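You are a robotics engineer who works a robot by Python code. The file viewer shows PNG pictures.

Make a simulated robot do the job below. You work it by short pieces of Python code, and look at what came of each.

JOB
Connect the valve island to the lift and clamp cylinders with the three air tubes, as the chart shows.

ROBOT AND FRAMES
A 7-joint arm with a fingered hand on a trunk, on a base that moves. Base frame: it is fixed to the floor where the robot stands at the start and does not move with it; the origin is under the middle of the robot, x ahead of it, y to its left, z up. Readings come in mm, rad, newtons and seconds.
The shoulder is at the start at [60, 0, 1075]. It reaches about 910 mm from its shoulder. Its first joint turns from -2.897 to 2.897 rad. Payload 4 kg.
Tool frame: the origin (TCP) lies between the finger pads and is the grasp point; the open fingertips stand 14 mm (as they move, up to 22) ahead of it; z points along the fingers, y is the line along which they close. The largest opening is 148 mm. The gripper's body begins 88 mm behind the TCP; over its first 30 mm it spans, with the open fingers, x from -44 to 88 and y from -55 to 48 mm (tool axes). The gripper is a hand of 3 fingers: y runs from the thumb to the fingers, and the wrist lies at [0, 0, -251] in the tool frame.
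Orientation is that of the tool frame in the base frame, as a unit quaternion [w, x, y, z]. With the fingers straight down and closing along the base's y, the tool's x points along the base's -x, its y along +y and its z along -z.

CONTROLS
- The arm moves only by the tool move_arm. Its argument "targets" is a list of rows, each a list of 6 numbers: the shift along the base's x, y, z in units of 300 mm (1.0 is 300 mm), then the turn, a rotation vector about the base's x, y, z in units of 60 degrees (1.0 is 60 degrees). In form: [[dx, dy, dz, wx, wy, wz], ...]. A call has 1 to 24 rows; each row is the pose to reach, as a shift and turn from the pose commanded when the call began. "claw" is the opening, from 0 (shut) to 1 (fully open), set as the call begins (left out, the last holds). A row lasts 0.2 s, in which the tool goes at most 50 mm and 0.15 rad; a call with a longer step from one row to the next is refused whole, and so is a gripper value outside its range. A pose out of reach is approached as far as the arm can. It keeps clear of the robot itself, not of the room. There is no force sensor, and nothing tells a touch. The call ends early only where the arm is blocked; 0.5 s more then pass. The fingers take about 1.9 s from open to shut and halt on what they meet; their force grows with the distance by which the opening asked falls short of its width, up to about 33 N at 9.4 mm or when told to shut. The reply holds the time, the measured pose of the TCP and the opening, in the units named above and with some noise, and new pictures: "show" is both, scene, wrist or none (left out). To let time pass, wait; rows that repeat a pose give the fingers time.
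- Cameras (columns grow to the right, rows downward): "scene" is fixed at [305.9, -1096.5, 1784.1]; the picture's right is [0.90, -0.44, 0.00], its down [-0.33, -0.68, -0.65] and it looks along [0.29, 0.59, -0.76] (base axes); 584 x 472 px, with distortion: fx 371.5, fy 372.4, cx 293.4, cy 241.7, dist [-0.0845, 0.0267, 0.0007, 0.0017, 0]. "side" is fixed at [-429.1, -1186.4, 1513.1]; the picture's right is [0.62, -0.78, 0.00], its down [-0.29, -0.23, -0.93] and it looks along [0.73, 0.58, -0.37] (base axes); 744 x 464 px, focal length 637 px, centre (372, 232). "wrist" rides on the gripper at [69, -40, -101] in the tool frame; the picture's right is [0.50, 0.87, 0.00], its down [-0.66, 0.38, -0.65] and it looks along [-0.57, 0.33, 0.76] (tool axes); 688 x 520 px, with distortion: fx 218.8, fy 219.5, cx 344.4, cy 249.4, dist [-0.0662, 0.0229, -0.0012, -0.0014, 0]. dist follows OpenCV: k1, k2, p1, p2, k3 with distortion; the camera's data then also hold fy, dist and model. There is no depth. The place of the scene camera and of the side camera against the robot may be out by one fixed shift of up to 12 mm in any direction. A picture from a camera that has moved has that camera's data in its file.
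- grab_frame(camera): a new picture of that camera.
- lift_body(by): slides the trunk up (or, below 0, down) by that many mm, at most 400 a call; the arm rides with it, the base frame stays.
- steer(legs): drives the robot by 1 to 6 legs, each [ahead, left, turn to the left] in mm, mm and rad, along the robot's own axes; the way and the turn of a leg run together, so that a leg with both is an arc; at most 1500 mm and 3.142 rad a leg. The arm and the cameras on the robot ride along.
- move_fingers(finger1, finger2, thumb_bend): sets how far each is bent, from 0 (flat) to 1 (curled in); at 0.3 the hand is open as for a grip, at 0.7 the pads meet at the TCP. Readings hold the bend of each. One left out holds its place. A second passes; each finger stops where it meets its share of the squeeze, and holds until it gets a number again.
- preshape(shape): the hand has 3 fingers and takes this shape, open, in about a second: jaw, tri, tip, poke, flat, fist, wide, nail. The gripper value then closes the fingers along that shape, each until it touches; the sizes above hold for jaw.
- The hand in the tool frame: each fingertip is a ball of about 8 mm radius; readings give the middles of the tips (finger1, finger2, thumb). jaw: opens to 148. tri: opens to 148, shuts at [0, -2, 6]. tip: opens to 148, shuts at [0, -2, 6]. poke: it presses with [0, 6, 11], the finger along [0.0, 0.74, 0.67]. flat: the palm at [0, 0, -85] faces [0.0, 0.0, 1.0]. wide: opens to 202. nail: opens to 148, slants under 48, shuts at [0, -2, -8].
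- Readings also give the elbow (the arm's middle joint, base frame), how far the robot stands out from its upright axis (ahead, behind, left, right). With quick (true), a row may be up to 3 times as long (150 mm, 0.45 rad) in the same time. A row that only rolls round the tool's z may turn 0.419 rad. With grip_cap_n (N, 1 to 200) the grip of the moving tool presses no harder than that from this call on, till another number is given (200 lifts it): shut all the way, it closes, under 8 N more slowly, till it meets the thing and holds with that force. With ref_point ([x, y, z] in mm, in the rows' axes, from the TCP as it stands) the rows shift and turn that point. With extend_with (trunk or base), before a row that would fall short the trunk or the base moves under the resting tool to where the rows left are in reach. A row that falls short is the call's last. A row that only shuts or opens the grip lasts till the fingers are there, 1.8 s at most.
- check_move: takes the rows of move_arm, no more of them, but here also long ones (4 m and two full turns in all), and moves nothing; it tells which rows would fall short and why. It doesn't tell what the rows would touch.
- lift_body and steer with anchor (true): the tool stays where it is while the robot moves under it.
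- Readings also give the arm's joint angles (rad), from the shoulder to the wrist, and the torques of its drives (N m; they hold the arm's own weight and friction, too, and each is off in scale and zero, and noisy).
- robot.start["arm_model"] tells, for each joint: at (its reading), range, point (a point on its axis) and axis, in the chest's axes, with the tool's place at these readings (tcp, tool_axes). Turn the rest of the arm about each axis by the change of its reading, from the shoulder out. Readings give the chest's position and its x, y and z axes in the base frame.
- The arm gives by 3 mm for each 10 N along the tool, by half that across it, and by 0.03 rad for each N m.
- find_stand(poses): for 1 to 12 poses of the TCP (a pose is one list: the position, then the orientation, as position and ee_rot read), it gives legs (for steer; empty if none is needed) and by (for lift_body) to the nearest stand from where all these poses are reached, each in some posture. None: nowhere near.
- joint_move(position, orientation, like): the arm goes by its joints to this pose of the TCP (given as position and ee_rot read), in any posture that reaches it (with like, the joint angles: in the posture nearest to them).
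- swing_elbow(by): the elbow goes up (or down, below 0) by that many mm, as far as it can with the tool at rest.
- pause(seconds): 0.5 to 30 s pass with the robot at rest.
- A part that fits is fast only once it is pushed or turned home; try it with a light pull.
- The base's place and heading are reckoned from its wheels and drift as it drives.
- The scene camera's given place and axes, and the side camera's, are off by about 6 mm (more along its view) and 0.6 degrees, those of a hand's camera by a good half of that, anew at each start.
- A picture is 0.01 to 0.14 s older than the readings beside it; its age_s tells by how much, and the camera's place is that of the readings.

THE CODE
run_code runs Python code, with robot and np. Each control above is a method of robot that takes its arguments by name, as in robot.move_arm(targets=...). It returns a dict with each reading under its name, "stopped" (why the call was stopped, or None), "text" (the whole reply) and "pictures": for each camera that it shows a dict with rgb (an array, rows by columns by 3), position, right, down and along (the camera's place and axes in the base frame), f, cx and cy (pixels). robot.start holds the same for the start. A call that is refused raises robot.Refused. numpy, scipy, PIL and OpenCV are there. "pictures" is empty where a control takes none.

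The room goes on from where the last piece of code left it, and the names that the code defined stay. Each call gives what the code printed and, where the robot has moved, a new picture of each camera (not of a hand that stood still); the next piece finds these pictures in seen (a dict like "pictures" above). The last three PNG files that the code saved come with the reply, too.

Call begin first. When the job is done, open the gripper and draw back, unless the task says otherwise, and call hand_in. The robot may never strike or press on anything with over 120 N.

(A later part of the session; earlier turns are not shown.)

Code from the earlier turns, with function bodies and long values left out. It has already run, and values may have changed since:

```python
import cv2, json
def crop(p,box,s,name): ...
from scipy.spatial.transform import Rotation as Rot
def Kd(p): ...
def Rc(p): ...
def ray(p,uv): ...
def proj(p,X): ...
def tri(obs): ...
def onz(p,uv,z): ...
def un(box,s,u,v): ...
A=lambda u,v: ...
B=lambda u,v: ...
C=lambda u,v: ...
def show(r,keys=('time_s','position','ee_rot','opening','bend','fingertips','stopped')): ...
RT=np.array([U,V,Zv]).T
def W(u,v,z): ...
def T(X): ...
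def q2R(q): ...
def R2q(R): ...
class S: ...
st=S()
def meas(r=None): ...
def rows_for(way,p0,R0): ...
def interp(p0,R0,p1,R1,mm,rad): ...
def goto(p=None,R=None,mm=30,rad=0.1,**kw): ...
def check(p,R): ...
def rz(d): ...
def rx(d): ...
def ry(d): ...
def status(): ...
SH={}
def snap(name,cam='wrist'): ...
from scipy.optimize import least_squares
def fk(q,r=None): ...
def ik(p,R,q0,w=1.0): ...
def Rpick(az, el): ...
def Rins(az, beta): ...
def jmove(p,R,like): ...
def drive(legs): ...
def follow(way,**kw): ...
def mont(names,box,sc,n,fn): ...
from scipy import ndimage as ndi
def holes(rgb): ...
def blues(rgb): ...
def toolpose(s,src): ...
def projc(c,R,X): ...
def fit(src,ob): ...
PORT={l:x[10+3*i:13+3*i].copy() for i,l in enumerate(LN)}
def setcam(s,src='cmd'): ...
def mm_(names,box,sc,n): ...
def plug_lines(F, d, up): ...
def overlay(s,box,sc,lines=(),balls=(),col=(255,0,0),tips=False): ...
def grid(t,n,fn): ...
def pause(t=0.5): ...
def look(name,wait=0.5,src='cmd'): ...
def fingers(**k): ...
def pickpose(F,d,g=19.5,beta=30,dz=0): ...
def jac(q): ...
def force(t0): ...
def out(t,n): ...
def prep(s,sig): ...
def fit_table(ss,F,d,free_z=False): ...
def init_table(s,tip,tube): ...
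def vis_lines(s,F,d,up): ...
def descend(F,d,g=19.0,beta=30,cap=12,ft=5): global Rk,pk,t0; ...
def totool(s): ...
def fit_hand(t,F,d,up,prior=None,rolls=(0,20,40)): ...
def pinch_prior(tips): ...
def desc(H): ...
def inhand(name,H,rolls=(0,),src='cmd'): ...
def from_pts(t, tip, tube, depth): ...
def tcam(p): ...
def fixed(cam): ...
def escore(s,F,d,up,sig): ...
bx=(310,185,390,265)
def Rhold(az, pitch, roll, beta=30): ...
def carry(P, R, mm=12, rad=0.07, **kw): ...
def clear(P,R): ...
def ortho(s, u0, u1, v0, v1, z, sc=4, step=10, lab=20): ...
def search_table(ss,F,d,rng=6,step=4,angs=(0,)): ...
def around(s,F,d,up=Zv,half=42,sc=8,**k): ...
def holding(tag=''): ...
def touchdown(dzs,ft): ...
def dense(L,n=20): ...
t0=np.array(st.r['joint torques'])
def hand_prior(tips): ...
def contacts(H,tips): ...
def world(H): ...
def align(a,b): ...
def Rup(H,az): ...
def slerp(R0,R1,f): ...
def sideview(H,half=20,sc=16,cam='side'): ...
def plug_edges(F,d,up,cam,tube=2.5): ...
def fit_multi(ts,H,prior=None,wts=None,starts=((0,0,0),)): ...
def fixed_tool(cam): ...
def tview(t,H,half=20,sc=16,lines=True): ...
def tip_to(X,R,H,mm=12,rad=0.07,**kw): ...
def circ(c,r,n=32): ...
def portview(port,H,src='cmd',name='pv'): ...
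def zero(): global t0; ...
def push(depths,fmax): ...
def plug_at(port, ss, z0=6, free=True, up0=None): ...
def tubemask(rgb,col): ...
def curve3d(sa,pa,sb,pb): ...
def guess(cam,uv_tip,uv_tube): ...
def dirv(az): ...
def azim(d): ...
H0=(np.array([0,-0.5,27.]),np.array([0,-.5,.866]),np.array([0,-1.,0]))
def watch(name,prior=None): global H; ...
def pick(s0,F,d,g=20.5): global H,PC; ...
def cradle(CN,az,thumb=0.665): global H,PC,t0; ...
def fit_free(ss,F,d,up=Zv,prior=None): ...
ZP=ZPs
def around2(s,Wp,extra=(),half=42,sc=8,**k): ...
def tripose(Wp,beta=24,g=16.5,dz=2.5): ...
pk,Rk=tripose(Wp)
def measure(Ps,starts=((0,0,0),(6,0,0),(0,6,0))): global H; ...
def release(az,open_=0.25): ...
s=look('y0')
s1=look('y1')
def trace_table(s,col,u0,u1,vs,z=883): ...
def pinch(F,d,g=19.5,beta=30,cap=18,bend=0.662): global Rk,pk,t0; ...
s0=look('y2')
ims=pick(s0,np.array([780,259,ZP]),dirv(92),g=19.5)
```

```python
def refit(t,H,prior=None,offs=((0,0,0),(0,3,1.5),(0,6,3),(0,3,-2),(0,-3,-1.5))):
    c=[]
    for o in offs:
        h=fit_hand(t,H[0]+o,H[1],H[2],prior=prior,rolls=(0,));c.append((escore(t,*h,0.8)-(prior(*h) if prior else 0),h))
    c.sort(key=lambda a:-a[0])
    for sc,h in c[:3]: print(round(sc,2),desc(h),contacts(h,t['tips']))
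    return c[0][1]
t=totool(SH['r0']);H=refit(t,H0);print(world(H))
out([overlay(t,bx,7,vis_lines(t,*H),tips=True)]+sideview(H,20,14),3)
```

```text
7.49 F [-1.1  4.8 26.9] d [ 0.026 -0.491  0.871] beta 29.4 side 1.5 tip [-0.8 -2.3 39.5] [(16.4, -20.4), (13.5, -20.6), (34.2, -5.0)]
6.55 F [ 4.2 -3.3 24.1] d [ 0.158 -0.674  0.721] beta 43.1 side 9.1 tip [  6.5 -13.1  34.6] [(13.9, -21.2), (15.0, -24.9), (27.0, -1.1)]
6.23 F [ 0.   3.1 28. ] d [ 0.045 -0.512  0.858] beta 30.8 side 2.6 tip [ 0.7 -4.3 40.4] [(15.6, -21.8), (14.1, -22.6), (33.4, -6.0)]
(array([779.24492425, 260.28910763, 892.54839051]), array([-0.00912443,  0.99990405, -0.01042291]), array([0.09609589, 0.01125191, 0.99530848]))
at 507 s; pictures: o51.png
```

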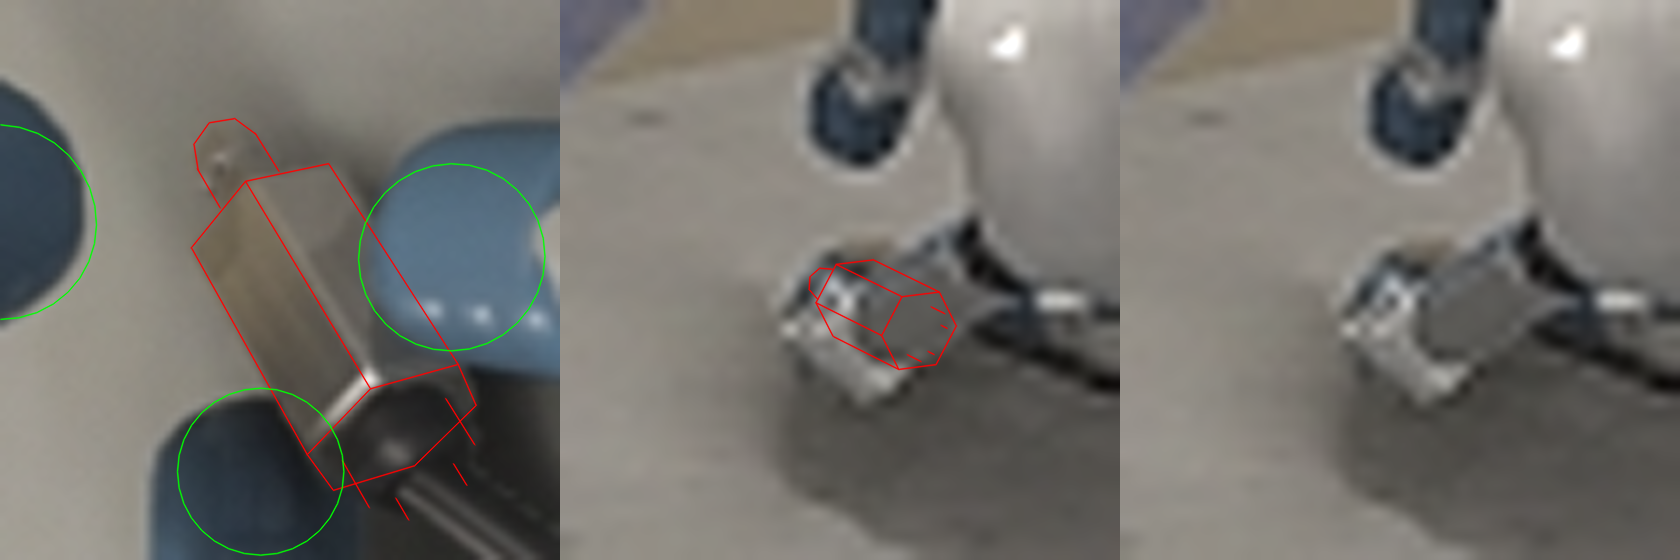

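```python
PC=H[0]-H[1]*20.5+[0.8,-0.5,-1]
P=st.p+st.R@PC;print(P)
carry((P[0],P[1],899),st.R,mm=4);holding()
ims=[]
carry((705,200,899),Rpick(95,30),mm=10);ims.append(watch('z0'))
carry((627,140,899),Rpick(84,30),mm=10);ims.append(watch('z1'));print(world(H))
s=SH['z1'];print(trace_table(s,'blue',610,660,range(60,260,15)))
out(ims+[ortho(s,590,700,80,220,883,sc=4)[:440].repeat(1,0)[:0].reshape(0,560,3) if False else cv2.resize(ortho(s,580,720,70,210,883,sc=4),(560,560))],3)
```

```text
[780.25295873 239.20330488 893.69507288]
 pinch 29.1 [[14.5, 12.9, 7.6], [-14.5, 11.0, 7.1], [-0.6, -22.5, 5.7]]
z0 score 4.8 F [ 2.1 10.7 25.6] d [0.073 0.041 0.996] beta -2.4 side 4.2 tip [ 3.2 11.3 40.1] [(13.0, -18.3), (13.1, -21.0), (32.3, -21.4)] [[13.5, 7.1, 6.6], [-12.4, 8.1, 5.7], [-0.6, -22.5, 5.7]]
STOPPED None
time_s: 512.9
position: [645.5, -24.5, 915.5]
ee_rot: [-0.492, 0.853, -0.151, 0.089]
opening: 18.8
shape: fingers
bend: [0.66, 0.66, 0.61]
fingertips: [[13.5, 8.1, 6.0], [-12.4, 8.1, 5.7], [-0.6, -22.5, 5.7]]
joint angles: [0.96, 1.384, 1.346, 2.559, 1.115, -0.264, 0.412]
joint torques: [0.3, -10.76, 6.54, 0.19, -0.05, 0.98, -0.02]
elbow: [458.4, -518.0, 1132.8]
out of reach, approached as far as the arm can: row 10 (row 10: joint 4 at its end (1 is at the shoulder); short by 4.0 mm and 0.0 rad)
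joints allow a turn about the tool's z of: [2.967, -6.109]
trunk travel left (down, up): [-513.0, 77.0]
robot x, y, heading: [258.2, -206.1, -0.259]
stands out: [416.0, 323.0, 317.0, 326.0]
chest position: [255.3, -204.6, 1079.0]
chest axes: [[0.9659, -0.2591, -0.0001], [0.2591, 0.9659, -0.0001], [0.0001, 0.0001, 1.0]]
Traceback (most recent call last):
  File "code70", line 7, in <module>
    carry((627,140,899),Rpick(84,30),mm=10);ims.append(watch('z1'));print(world(H))
    ~~~~~^^^^^^^^^^^^^^^^^^^^^^^^^^^^^^^^^^
  File "code33", line 10, in carry
    return follow(way,**kw)
  File "code9", line 15, in follow
    print('STOPPED',r['stopped']); print(r['text']); st.p,st.R=meas(r); raise RuntimeError('stopped')
                                                                        ^^^^^^^^^^^^^^^^^^^^^^^^^^^^^
RuntimeError: stopped
at 513 s; pictures: scene, wrist, side
```

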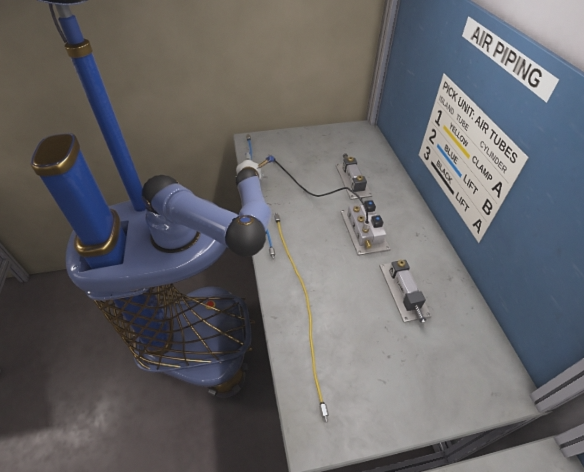

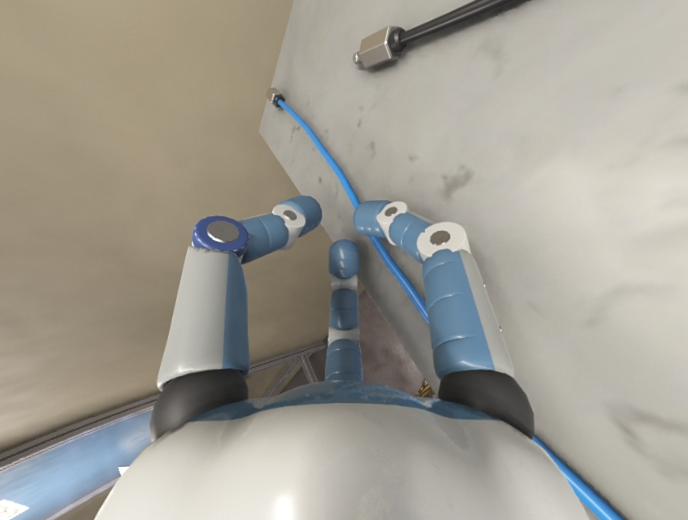

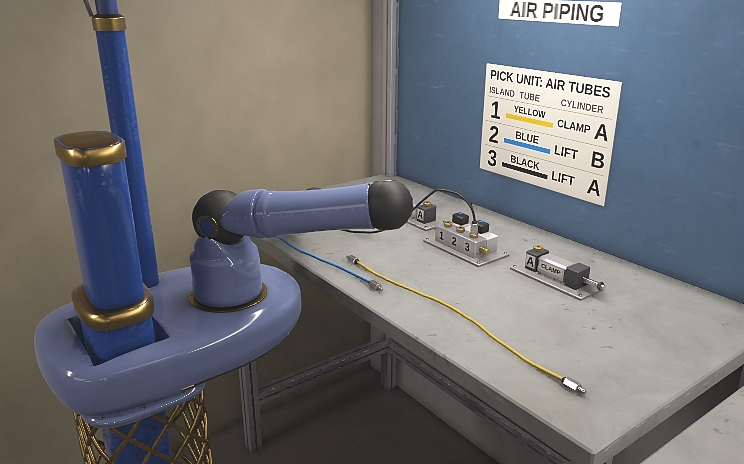

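```python
ERR=[]
def pause(t=0.5):
    st.r=robot.pause(seconds=t);p,R=meas();ERR.append(np.r_[p-st.p,np.degrees(Rot.from_matrix(R@st.R.T).as_rotvec())]);return st.r
goto(st.p+[40,20,70],mm=20,claw=0.45);goto((720,170,1020),Rpick(100,75),mm=25);status()
q,e=ik(st.p,st.R,np.array([-0.6,0.5,0,1.7,0,1,1.7]));print(q.round(2),e)
jmove(st.p+[0,0,20],st.R,q);status()
for i in range(6):
    goto(st.p+[3*(-1)**i,-3*(-1)**i,0]);pause()
print(np.array(ERR).round(2),np.mean(ERR,0).round(2))
old=[np.r_[s['tp']-s['cmd'][0],np.degrees(Rot.from_matrix(s['tR']@s['cmd'][1].T).as_rotvec())] for k,s in SH.items() if k in('q0','u0','u1','v0','w0','w1','y0','y1','y2','rel2','r1','r5','r6','r7','h2','h3','h4','n1','n2','g0','x1')]
E_OLD=np.mean(old,0);print(E_OLD.round(2),np.std(old,0).round(2))
```

```text
t 516.7 p [ 721.5  169.9 1018.5] err [ 1.5 -0.1 -1.5] rot err deg [ 0.12 -0.2  -0.45] 
 q [-0.106, 0.367, 0.579, 1.758, 0.042, 0.949, 2.023] elbow [ 506.  -97. 1382.] 
 open 66.7 [0.52, 0.52, 0.52] [[36.1, 20.8, 6.2], [-35.6, 21.0, 7.2], [-0.2, -42.1, 5.8]]
[-0.56  0.32  0.01  1.76  0.29  0.98  1.82] 0.0023963646775058624
t 518.0 p [ 718.8  170.2 1040.2] err [-1.2  0.2  0.2] rot err deg [-0.24 -0.19 -0.2 ] 
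 q [-0.565, 0.297, 0.012, 1.719, 0.272, 1.038, 1.845] elbow [ 472.  -63. 1390.] 
 open 66.7 [0.52, 0.52, 0.52] [[36.1, 20.8, 6.2], [-35.6, 21.0, 7.2], [-0.2, -42.1, 5.8]]
[[ 0.3   0.31 -0.6  -0.27 -0.08 -0.19]
 [ 0.26 -0.6  -0.6  -0.35 -0.23 -0.09]
 [-0.76  1.17 -0.9  -0.27 -0.08 -0.19]
 [ 0.27 -1.43 -0.3  -0.35 -0.23 -0.09]
 [-0.53  0.3  -0.4  -0.27 -0.08 -0.19]
 [-0.67 -0.23 -1.1  -0.35 -0.23 -0.09]] [-0.19 -0.08 -0.65 -0.31 -0.16 -0.14]
[ 0.    0.94  0.23 -0.01  0.02  0.03] [0.73 0.45 0.76 0.14 0.18 0.13]
at 525 s; pictures: scene, wrist, side
```

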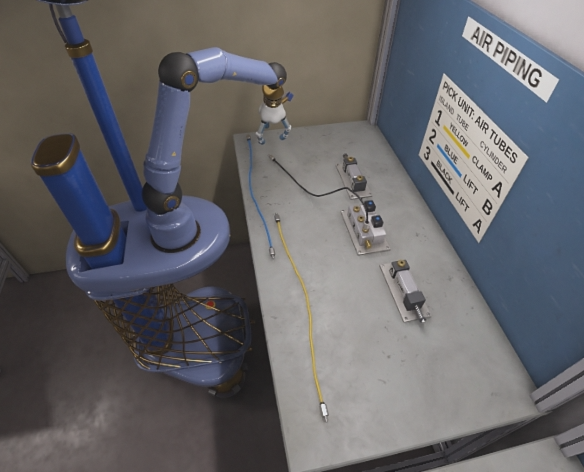

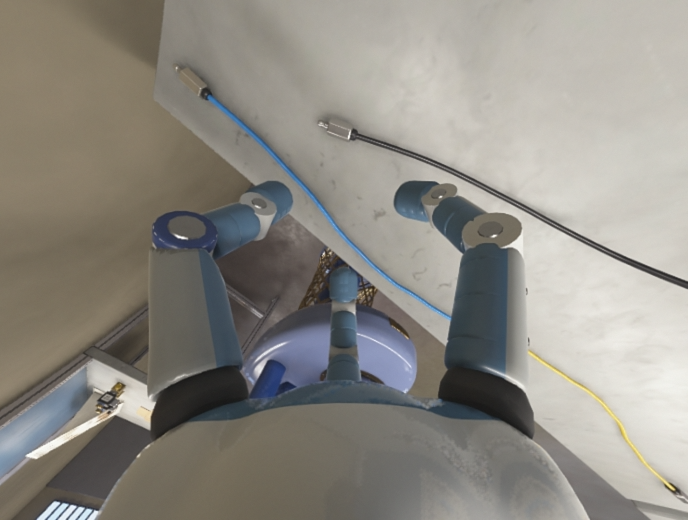

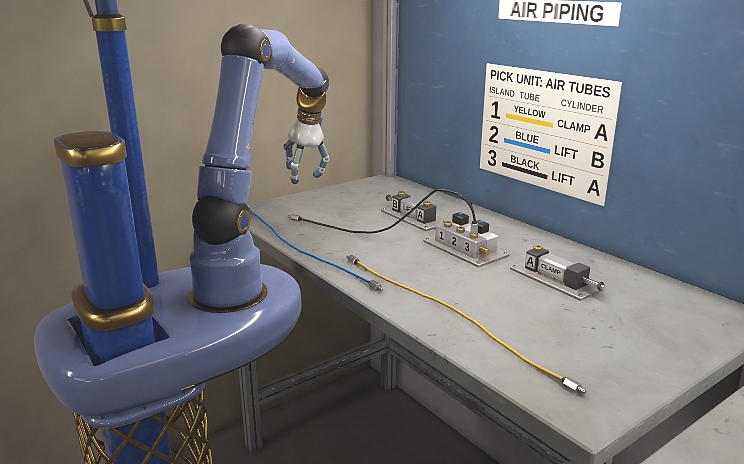

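```python
def rezero(n=6):
    e=np.mean(ERR[-n:],0)-E_OLD;print('rezero',e.round(2))
    st.p=st.p+e[:3];st.R=Rot.from_rotvec(np.radians(e[3:])).as_matrix()@st.R
rezero()
goto((725,190,960),Rpick(112,65),mm=25);s0=look('y2');status()
out([ortho(s0,650,810,120,300,ZP,sc=5)],1)
```

```text
rezero [-0.19 -1.02 -0.88 -0.31 -0.18 -0.17]
t 526.3 p [724.3 191.1 960.1] err [-0.7  1.1  0.1] rot err deg [ 0.09  0.11 -0.03] 
 q [-0.414, 0.482, 0.122, 1.763, 0.49, 0.902, 1.395] elbow [ 530.  -53. 1360.] 
 open 66.7 [0.52, 0.52, 0.52] [[36.1, 20.8, 6.2], [-35.6, 21.0, 7.2], [-0.2, -42.1, 5.8]]
at 526 s; pictures: scene, wrist, side, o52.png
```

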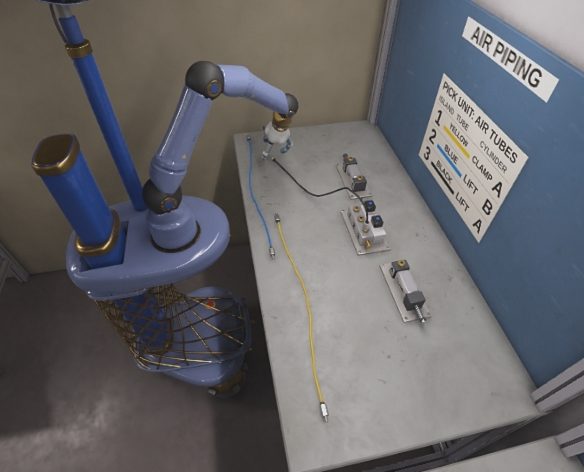

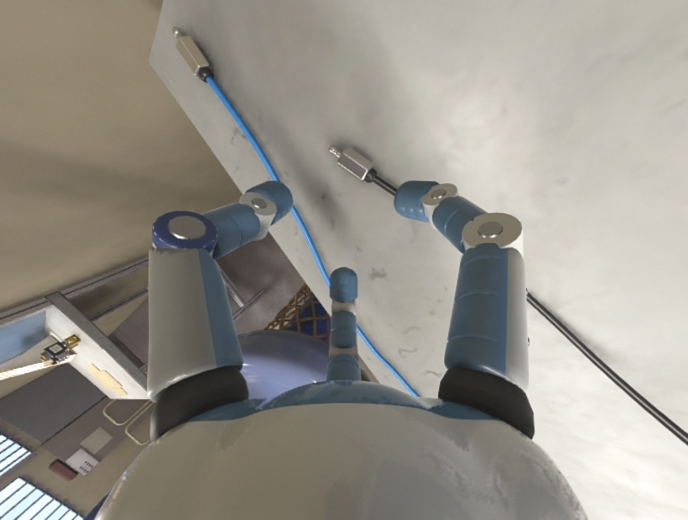

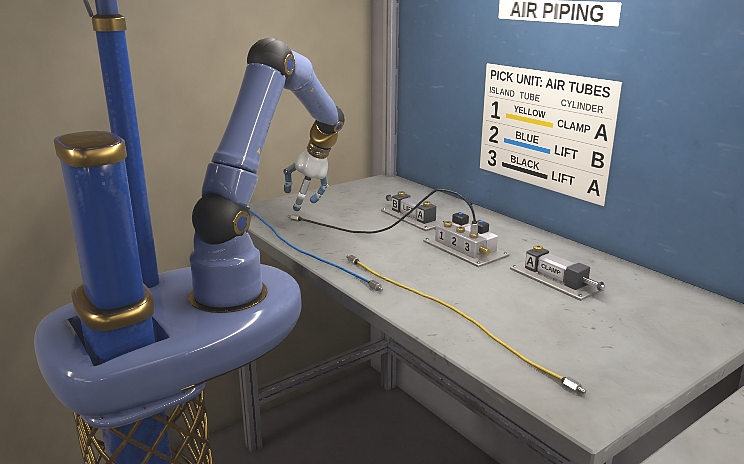

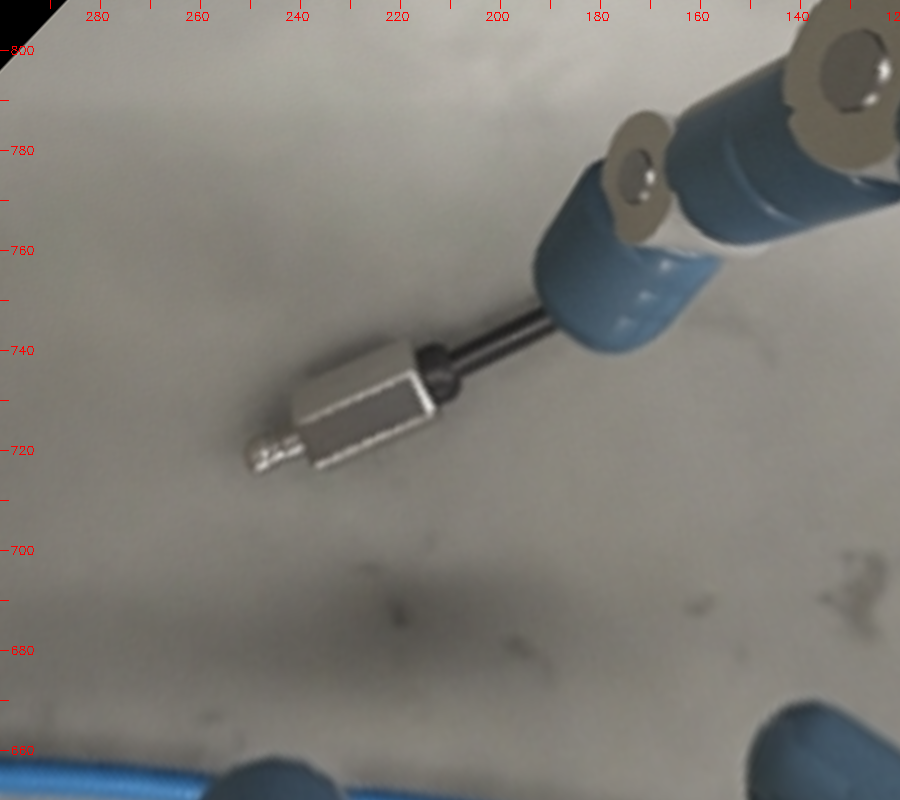

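```python
def pinch(F,d,g=19.5,beta=30,cap=16,bend=0.69):
    global t0,pk,Rk
    pk,Rk=pickpose(F,d,g,beta)
    goto(pk+[0,0,13],Rk,mm=10,claw=0.20,grip_cap_n=cap);goto(pk+[0,0,6],Rk,mm=3);zero();print(st.r['fingertips'])
    dz=touchdown(np.arange(3.5,-3,-.5),1.5)
    fingers(finger1=bend,finger2=bend); pause(); print(force(t0).round(1)); holding()
def pick(s0,F,d,g=19.5,**k):
    global H,PC
    F,d=search_table([s0],F,d,rng=4,angs=(-6,0,6))
    p,R=pickpose(F,d);goto(p+[0,0,45],R,mm=25,claw=0.35);goto(p+[0,0,18],R,mm=12);s=look('q1')
    F,d=search_table([s0,s],F,d,rng=2);ims=[around(s,F,d,half=40,sc=7)]
    pinch(F,d,g,**k)
    goto(pk+[0,0,11],Rk,mm=4);t=totool(look('r0'));H=refit(t,H0,offs=((0,0,0),(0,3,1.5),(0,-3,-1.5),(0,1,-3)));holding()
    ims.append(overlay(t,bx,7,vis_lines(t,*H),tips=True))
    tp=np.array(st.r['fingertips']);PC=(tp[0]+tp[1])/2
    return ims
ims=pick(s0,np.array([724,237.5,ZP]),dirv(115));out(ims,2)
```

```text
score 8.7 [724.2 239.1 887.7] az 114.5
score 8.4 [724.6 237.8 887.7] az 114.4
[[20.6, 11.1, 6.1], [-18.8, 11.8, 5.4], [-0.5, -22.3, 5.9]]
3.5 [ 0.   0.1 -0.2]; 3.0 [-0.   0.1  0.1]; 2.5 [ 0.   0.1 -0. ]; 2.0 [-0.1  0.2  0.2]; 1.5 [-0.   0.1  0.1]; 1.0 [ 0.1 -0.1  0.4]; 0.5 [ 0.  -0.2  2. ]; 
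tips [[14.9, 8.7, 7.5], [-15.2, 8.7, 7.6], [-0.5, -22.3, 5.9]] [0.64, 0.64, 0.62]
[ 0.1 -0.3  0.8]
 pinch 31.0 [[14.9, 8.7, 7.5], [-16.0, 7.8, 9.1], [-0.5, -22.3, 5.9]]
9.1 F [-2.1  1.3 29.4] d [ 0.065 -0.527  0.848] beta 31.9 side 3.7 tip [-1.1 -6.4 41.7] [(18.9, -22.1), (12.7, -22.6), (32.5, -7.4)]
9.09 F [-2.2  1.3 29.6] d [ 0.065 -0.528  0.847] beta 31.9 side 3.7 tip [-1.2 -6.3 41.9] [(19.1, -22.3), (12.7, -22.7), (32.7, -7.5)]
9.08 F [-2.8  1.7 30.6] d [ 0.066 -0.53   0.845] beta 32.1 side 3.8 tip [-1.8 -6.  42.8] [(19.9, -22.8), (12.4, -23.3), (33.5, -8.0)]
 pinch 30.4 [[14.9, 10.1, 7.5], [-15.5, 9.1, 8.7], [-0.5, -22.3, 5.9]]
at 542 s; pictures: scene, wrist, side, o53.png
```

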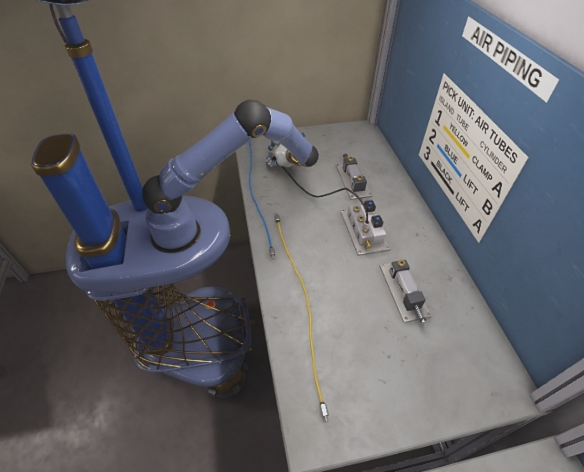

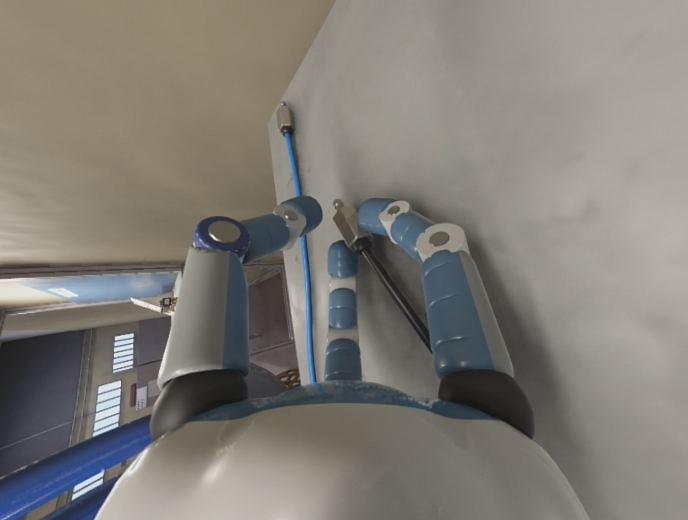

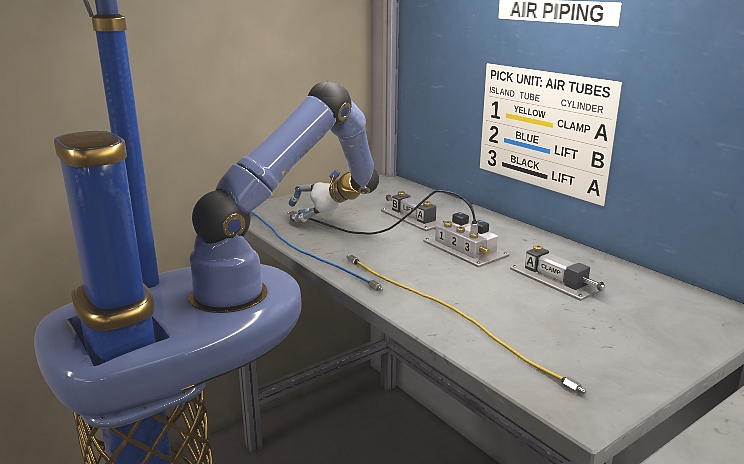

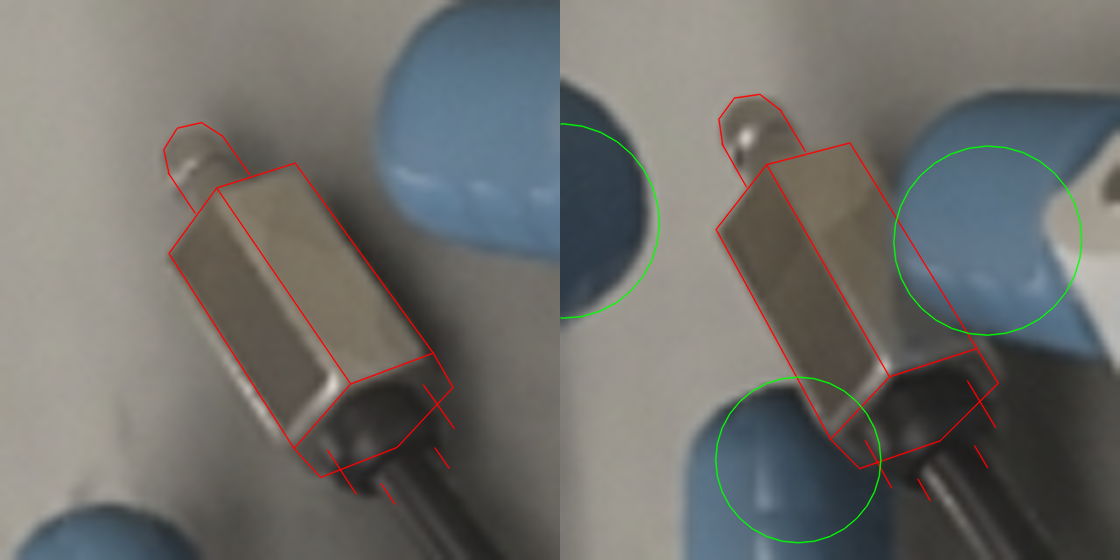

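```python
def route(pts,z=899,mm=10):
    for u,v,az in pts:
        carry((u,v,z),Rpick(az,30),mm=mm,rad=0.06);pause();tp=np.array(st.r['fingertips']);w=holding((u,v,az))
        if w<28.3 or tp[:2,1].mean()<6: print('pinch is slipping');return False
    return True
ok=route([(770,205,95),(815,190,65),(860,180,35),(900,168,5),(935,155,-20)],z=900.5)
H=H0;ims=[watch('z1')];s=SH['z1']
LP=np.array([[969,-56,887.7],[969,143,887.7],[1051,143,887.7]],float)
ims.append(overlay(s,(290,150,402,262),5,[dense(LP,60)]));out(ims,2);status()
```

```text
(770, 205, 95) pinch 30.4 [[14.9, 10.1, 7.5], [-15.5, 9.1, 8.7], [-0.5, -22.3, 5.9]]
(815, 190, 65) pinch 30.4 [[14.9, 10.1, 7.5], [-15.5, 9.1, 8.7], [-0.5, -22.3, 5.9]]
(860, 180, 35) pinch 21.4 [[10.9, 7.1, 7.7], [-10.5, 6.8, 8.0], [-0.5, -22.3, 5.9]]
pinch is slipping
z1 score 5.9 F [ 1.4 16.6 34.1] d [0.043 0.331 0.943] beta -19.3 side 2.5 tip [ 2.  21.4 47.7] [(10.7, -27.6), (10.7, -28.3), (27.4, -39.5)] [[10.9, 7.1, 7.7], [-10.5, 6.8, 8.0], [-0.5, -22.3, 5.9]]
code14:14: RuntimeWarning: invalid value encountered in cast
  for L in lines: cv2.polylines(im,[(tr(proj(s,L))*16).astype(np.int32)],False,col,1,cv2.LINE_AA,4)
t 550.0 p [857.3 178.7 914.1] err [-1.1  0.3  1.2] rot err deg [ 0.33 -0.14  0.17] 
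 q [-0.944, 0.686, -0.482, 2.173, 2.859, 0.763, 0.445] elbow [ 513.   50. 1318.] 
 open 18.4 [0.66, 0.66, 0.62] [[10.9, 7.1, 7.7], [-10.5, 6.8, 8.0], [-0.5, -22.3, 5.9]]
at 550 s; pictures: scene, wrist, side, o54.png
```

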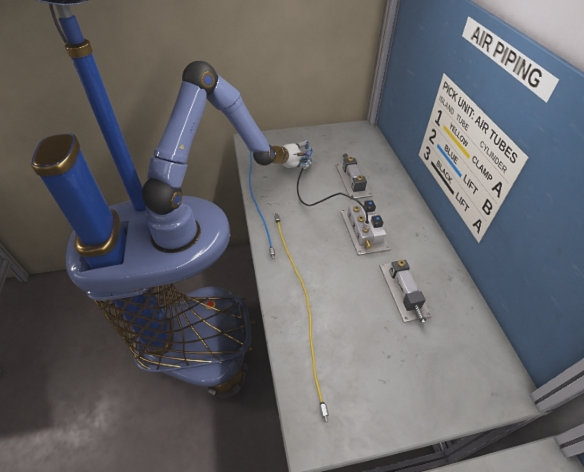

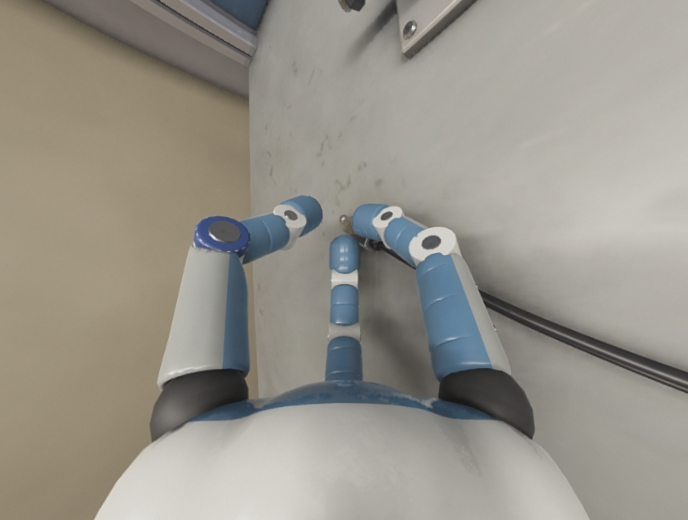

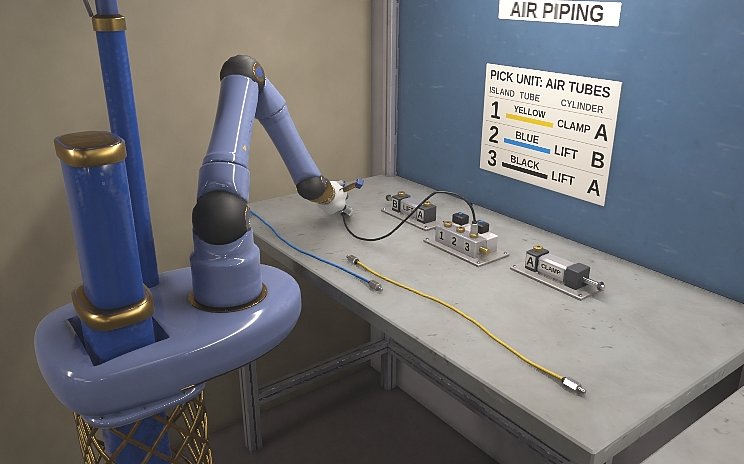

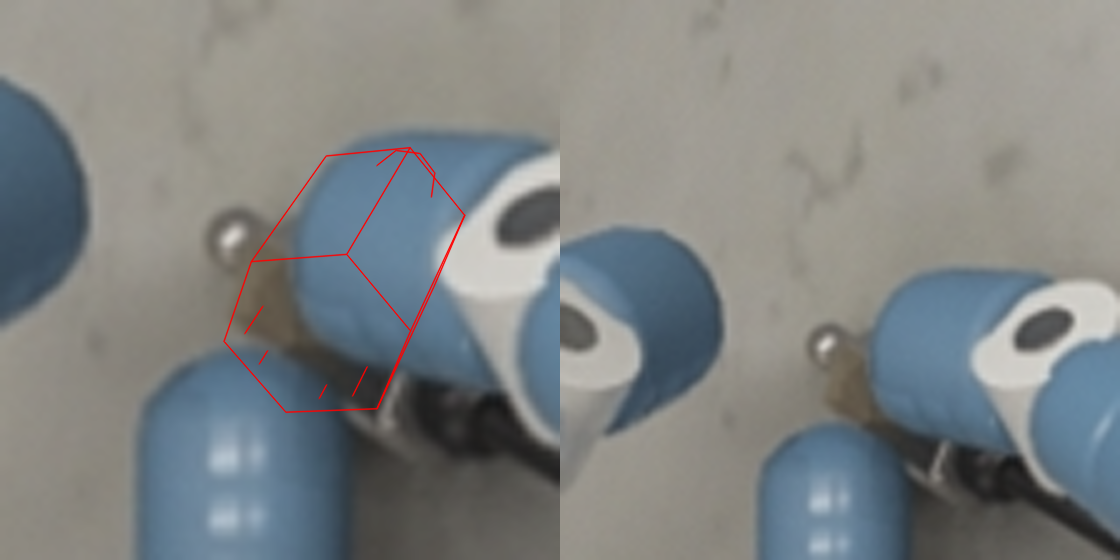

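```python
goto(st.p+[-5,-3,30],claw=0.4,mm=15);goto((800,150,1060),Rpick(70,60),mm=25)
q,e=ik(np.array([780,120,1090.]),Rins(215,0),np.array([-0.5,0.3,0,1.7,0,1.1,0]));print(q.round(2),e)
jmove((780,120,1090),Rins(215,0),q);status()
drive([[0,150,0]]);pause(1);print(T(st.r['chest position']))
del ERR[:]
for i,(P,R) in enumerate((((900,60,1060),Rins(190,10)),((985,50,1010),Rins(200,20)),((985,90,1000),Rins(160,20)),((960,140,1000),Rins(230,10)),((900,170,980),Rins(215,0)),((860,170,960),Rins(215,0)))):
    goto(P,R,mm=30,rad=0.12);look('e%d'%i)
print(np.array(ERR).round(1));status()
```

```text
[-0.54  0.41  0.    1.38 -0.    1.36 -0.07] 0.005066480495213464
t 555.2 p [ 780.2  119.4 1089.8] err [ 0.2 -0.6 -0.2] rot err deg [-0.29 -0.14  0.26] 
 q [-0.555, 0.405, -0.017, 1.379, 0.003, 1.358, -0.08] elbow [ 502.  -47. 1374.] 
 open 59.4 [0.54, 0.54, 0.54] [[32.6, 19.2, 6.0], [-32.5, 19.7, 6.2], [0.2, -38.0, 5.8]]
None [293.7, -61.2, -0.265]
[ 299.17548225   17.82724941 1077.8       ]
[[-0.9  0.4 -0.3  0.   0.   0. ]
 [ 0.   0.9  0.4  0.   0.  -0.2]
 [ 0.8  0.8 -0.6  0.2 -0.2 -0.2]
 [-1.4  1.3  0.6  0.1  0.2  0. ]
 [ 0.3  1.5  0.5  0.1 -0.1  0. ]
 [ 0.2 -0.9 -0.1  0.1 -0.1  0. ]]
t 570.6 p [860.2 169.1 959.9] err [ 0.2 -0.9 -0.1] rot err deg [ 0.07 -0.15  0.01] 
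 q [-0.358, 0.607, -0.086, 1.47, 0.056, 1.066, -0.353] elbow [ 568.   92. 1337.] 
 open 59.4 [0.54, 0.54, 0.54] [[32.6, 19.2, 6.0], [-32.5, 19.7, 6.2], [0.2, -38.0, 5.8]]
at 571 s; pictures: scene, wrist, side
```

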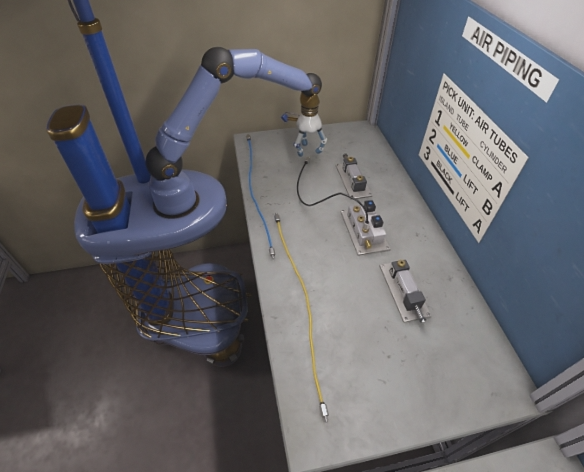

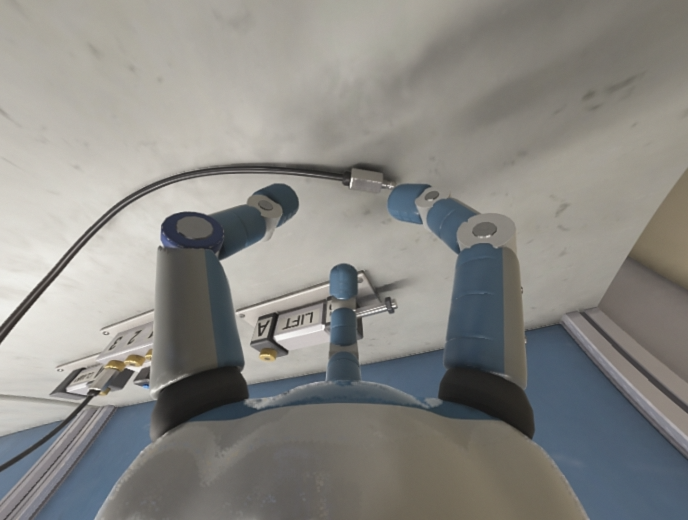

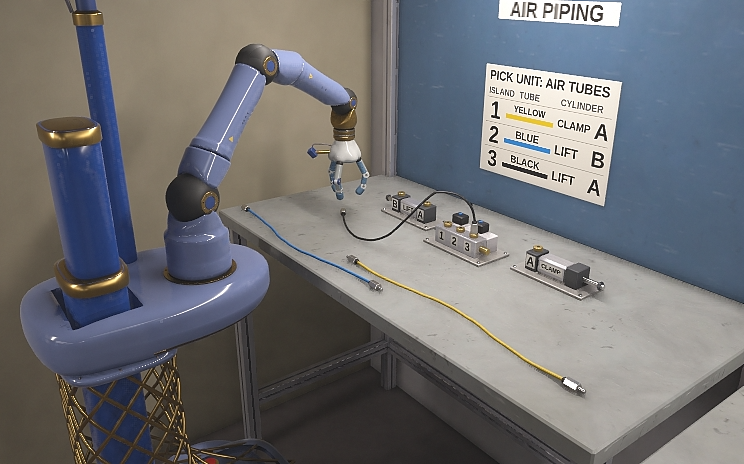

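```python
OFF=np.zeros(3)
def meas(r=None):
    r=r or st.r
    return T(r['position'])+OFF,RT.T@q2R(r['ee_rot'])
def jmove(p,R,like):
    r=robot.joint_move(position=[float(a) for a in RT@(np.array(p,float)-OFF)],orientation=R2q(RT@R),like=[float(a) for a in like]); st.r=r
    if r['stopped']: print('STOPPED',r['text']); st.p,st.R=meas(r)
    else: st.p,st.R=np.array(p,float)-E_OLD[:3],R
    return r
def reloc(keys,apply=True,free=('1','2','3','CA','LA','LB')):
    global RT,OFF
    ob=[]
    for k in keys:
        s=SH[k]
        for l,hs in [(l,holes(s['rgb'])) for l in ('x',)]:
            for l in free:
                X=PORT[l];dist=(X-s['position'])@s['along']
                if dist<50 or np.linalg.norm(X-s['position'])>330: continue
                uv=proj(s,X)[0];c=[(np.hypot(h[0]-uv[0],h[1]-uv[1]),h) for h in hs]
                if c and min(c)[0]<12: ob.append((k,l,np.array(min(c)[1][:2])))
    c0=np.mean([PORT[l] for _,l,_ in ob],0)
    def res(x): return np.r_[np.ravel([proj(SH[k],rz(-x[3])@(PORT[l]-c0-x[:3])+c0)[0]-uv for k,l,uv in ob]),x[2]/1.0,x[3]/0.4]
    o=least_squares(res,np.zeros(4),loss='soft_l1');x=o.x
    print([(k,l) for k,l,_ in ob]);print('shift',x.round(2),'res',o.fun[:-2].round(1))
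    if apply:
        Rz=rz(x[3]);f=lambda p:Rz@(p-c0)+c0+x[:3]
        st.p=f(st.p);st.R=Rz@st.R;OFF=f(OFF);RT=RT@Rz.T
        for k in keys:
            s=SH[k];s['cmd']=(f(s['cmd'][0]),Rz@s['cmd'][1]);setcam(s)
    return x
reloc(['e%d'%i for i in range(6)])
s=SH['e5'];out([ortho(s,800,920,110,240,ZP,sc=5),ortho(SH['e3'],930,1060,60,190,887.7,sc=5)[:600]],2)
```

```text
[('e0', 'LA'), ('e1', 'LA'), ('e1', 'LB'), ('e2', 'LB'), ('e3', 'LB')]
shift [-0.3  -0.65 -0.33 -0.05] res [-0.4 -0.1  0.1 -0.1  0.1  0.2  0.5  0.1 -0.2 -1.1]
at 571 s; pictures: o55.png
```

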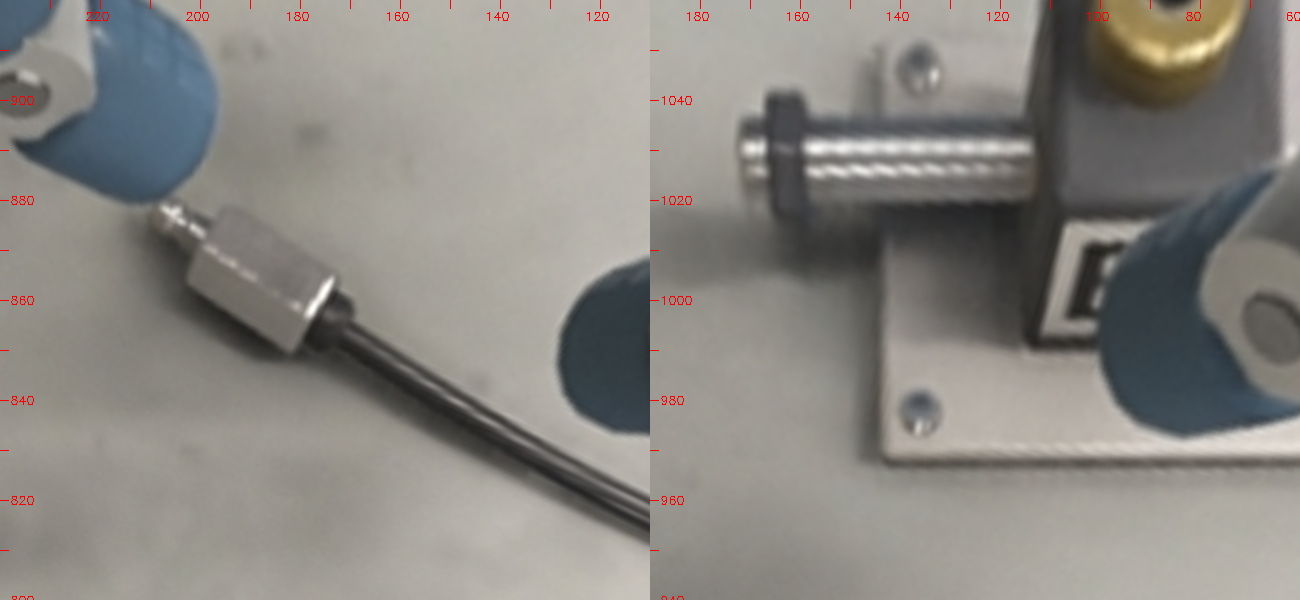

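```python
import inspect
status()
from PIL import Image
Image.fromarray(cv2.resize(SH['e5']['rgb'],None,fx=2,fy=2,interpolation=cv2.INTER_CUBIC)).save('a1.png')
sc_=fixed('scene');Image.fromarray(cv2.resize(sc_['rgb'],None,fx=2.5,fy=2.5,interpolation=cv2.INTER_CUBIC)).save('a2.png')
sd_=fixed('side');Image.fromarray(cv2.resize(sd_['rgb'],None,fx=2.2,fy=2.2,interpolation=cv2.INTER_CUBIC)).save('a3.png')
```

```text
t 570.6 p [859.9 168.5 959.6] err [ 0.2 -0.9 -0.1] rot err deg [ 0.07 -0.15  0.01] 
 q [-0.358, 0.607, -0.086, 1.47, 0.056, 1.066, -0.353] elbow [ 569.   92. 1337.] 
 open 59.4 [0.54, 0.54, 0.54] [[32.6, 19.2, 6.0], [-32.5, 19.7, 6.2], [0.2, -38.0, 5.8]]
at 571 s; pictures: a1.png, a2.png, a3.png
```

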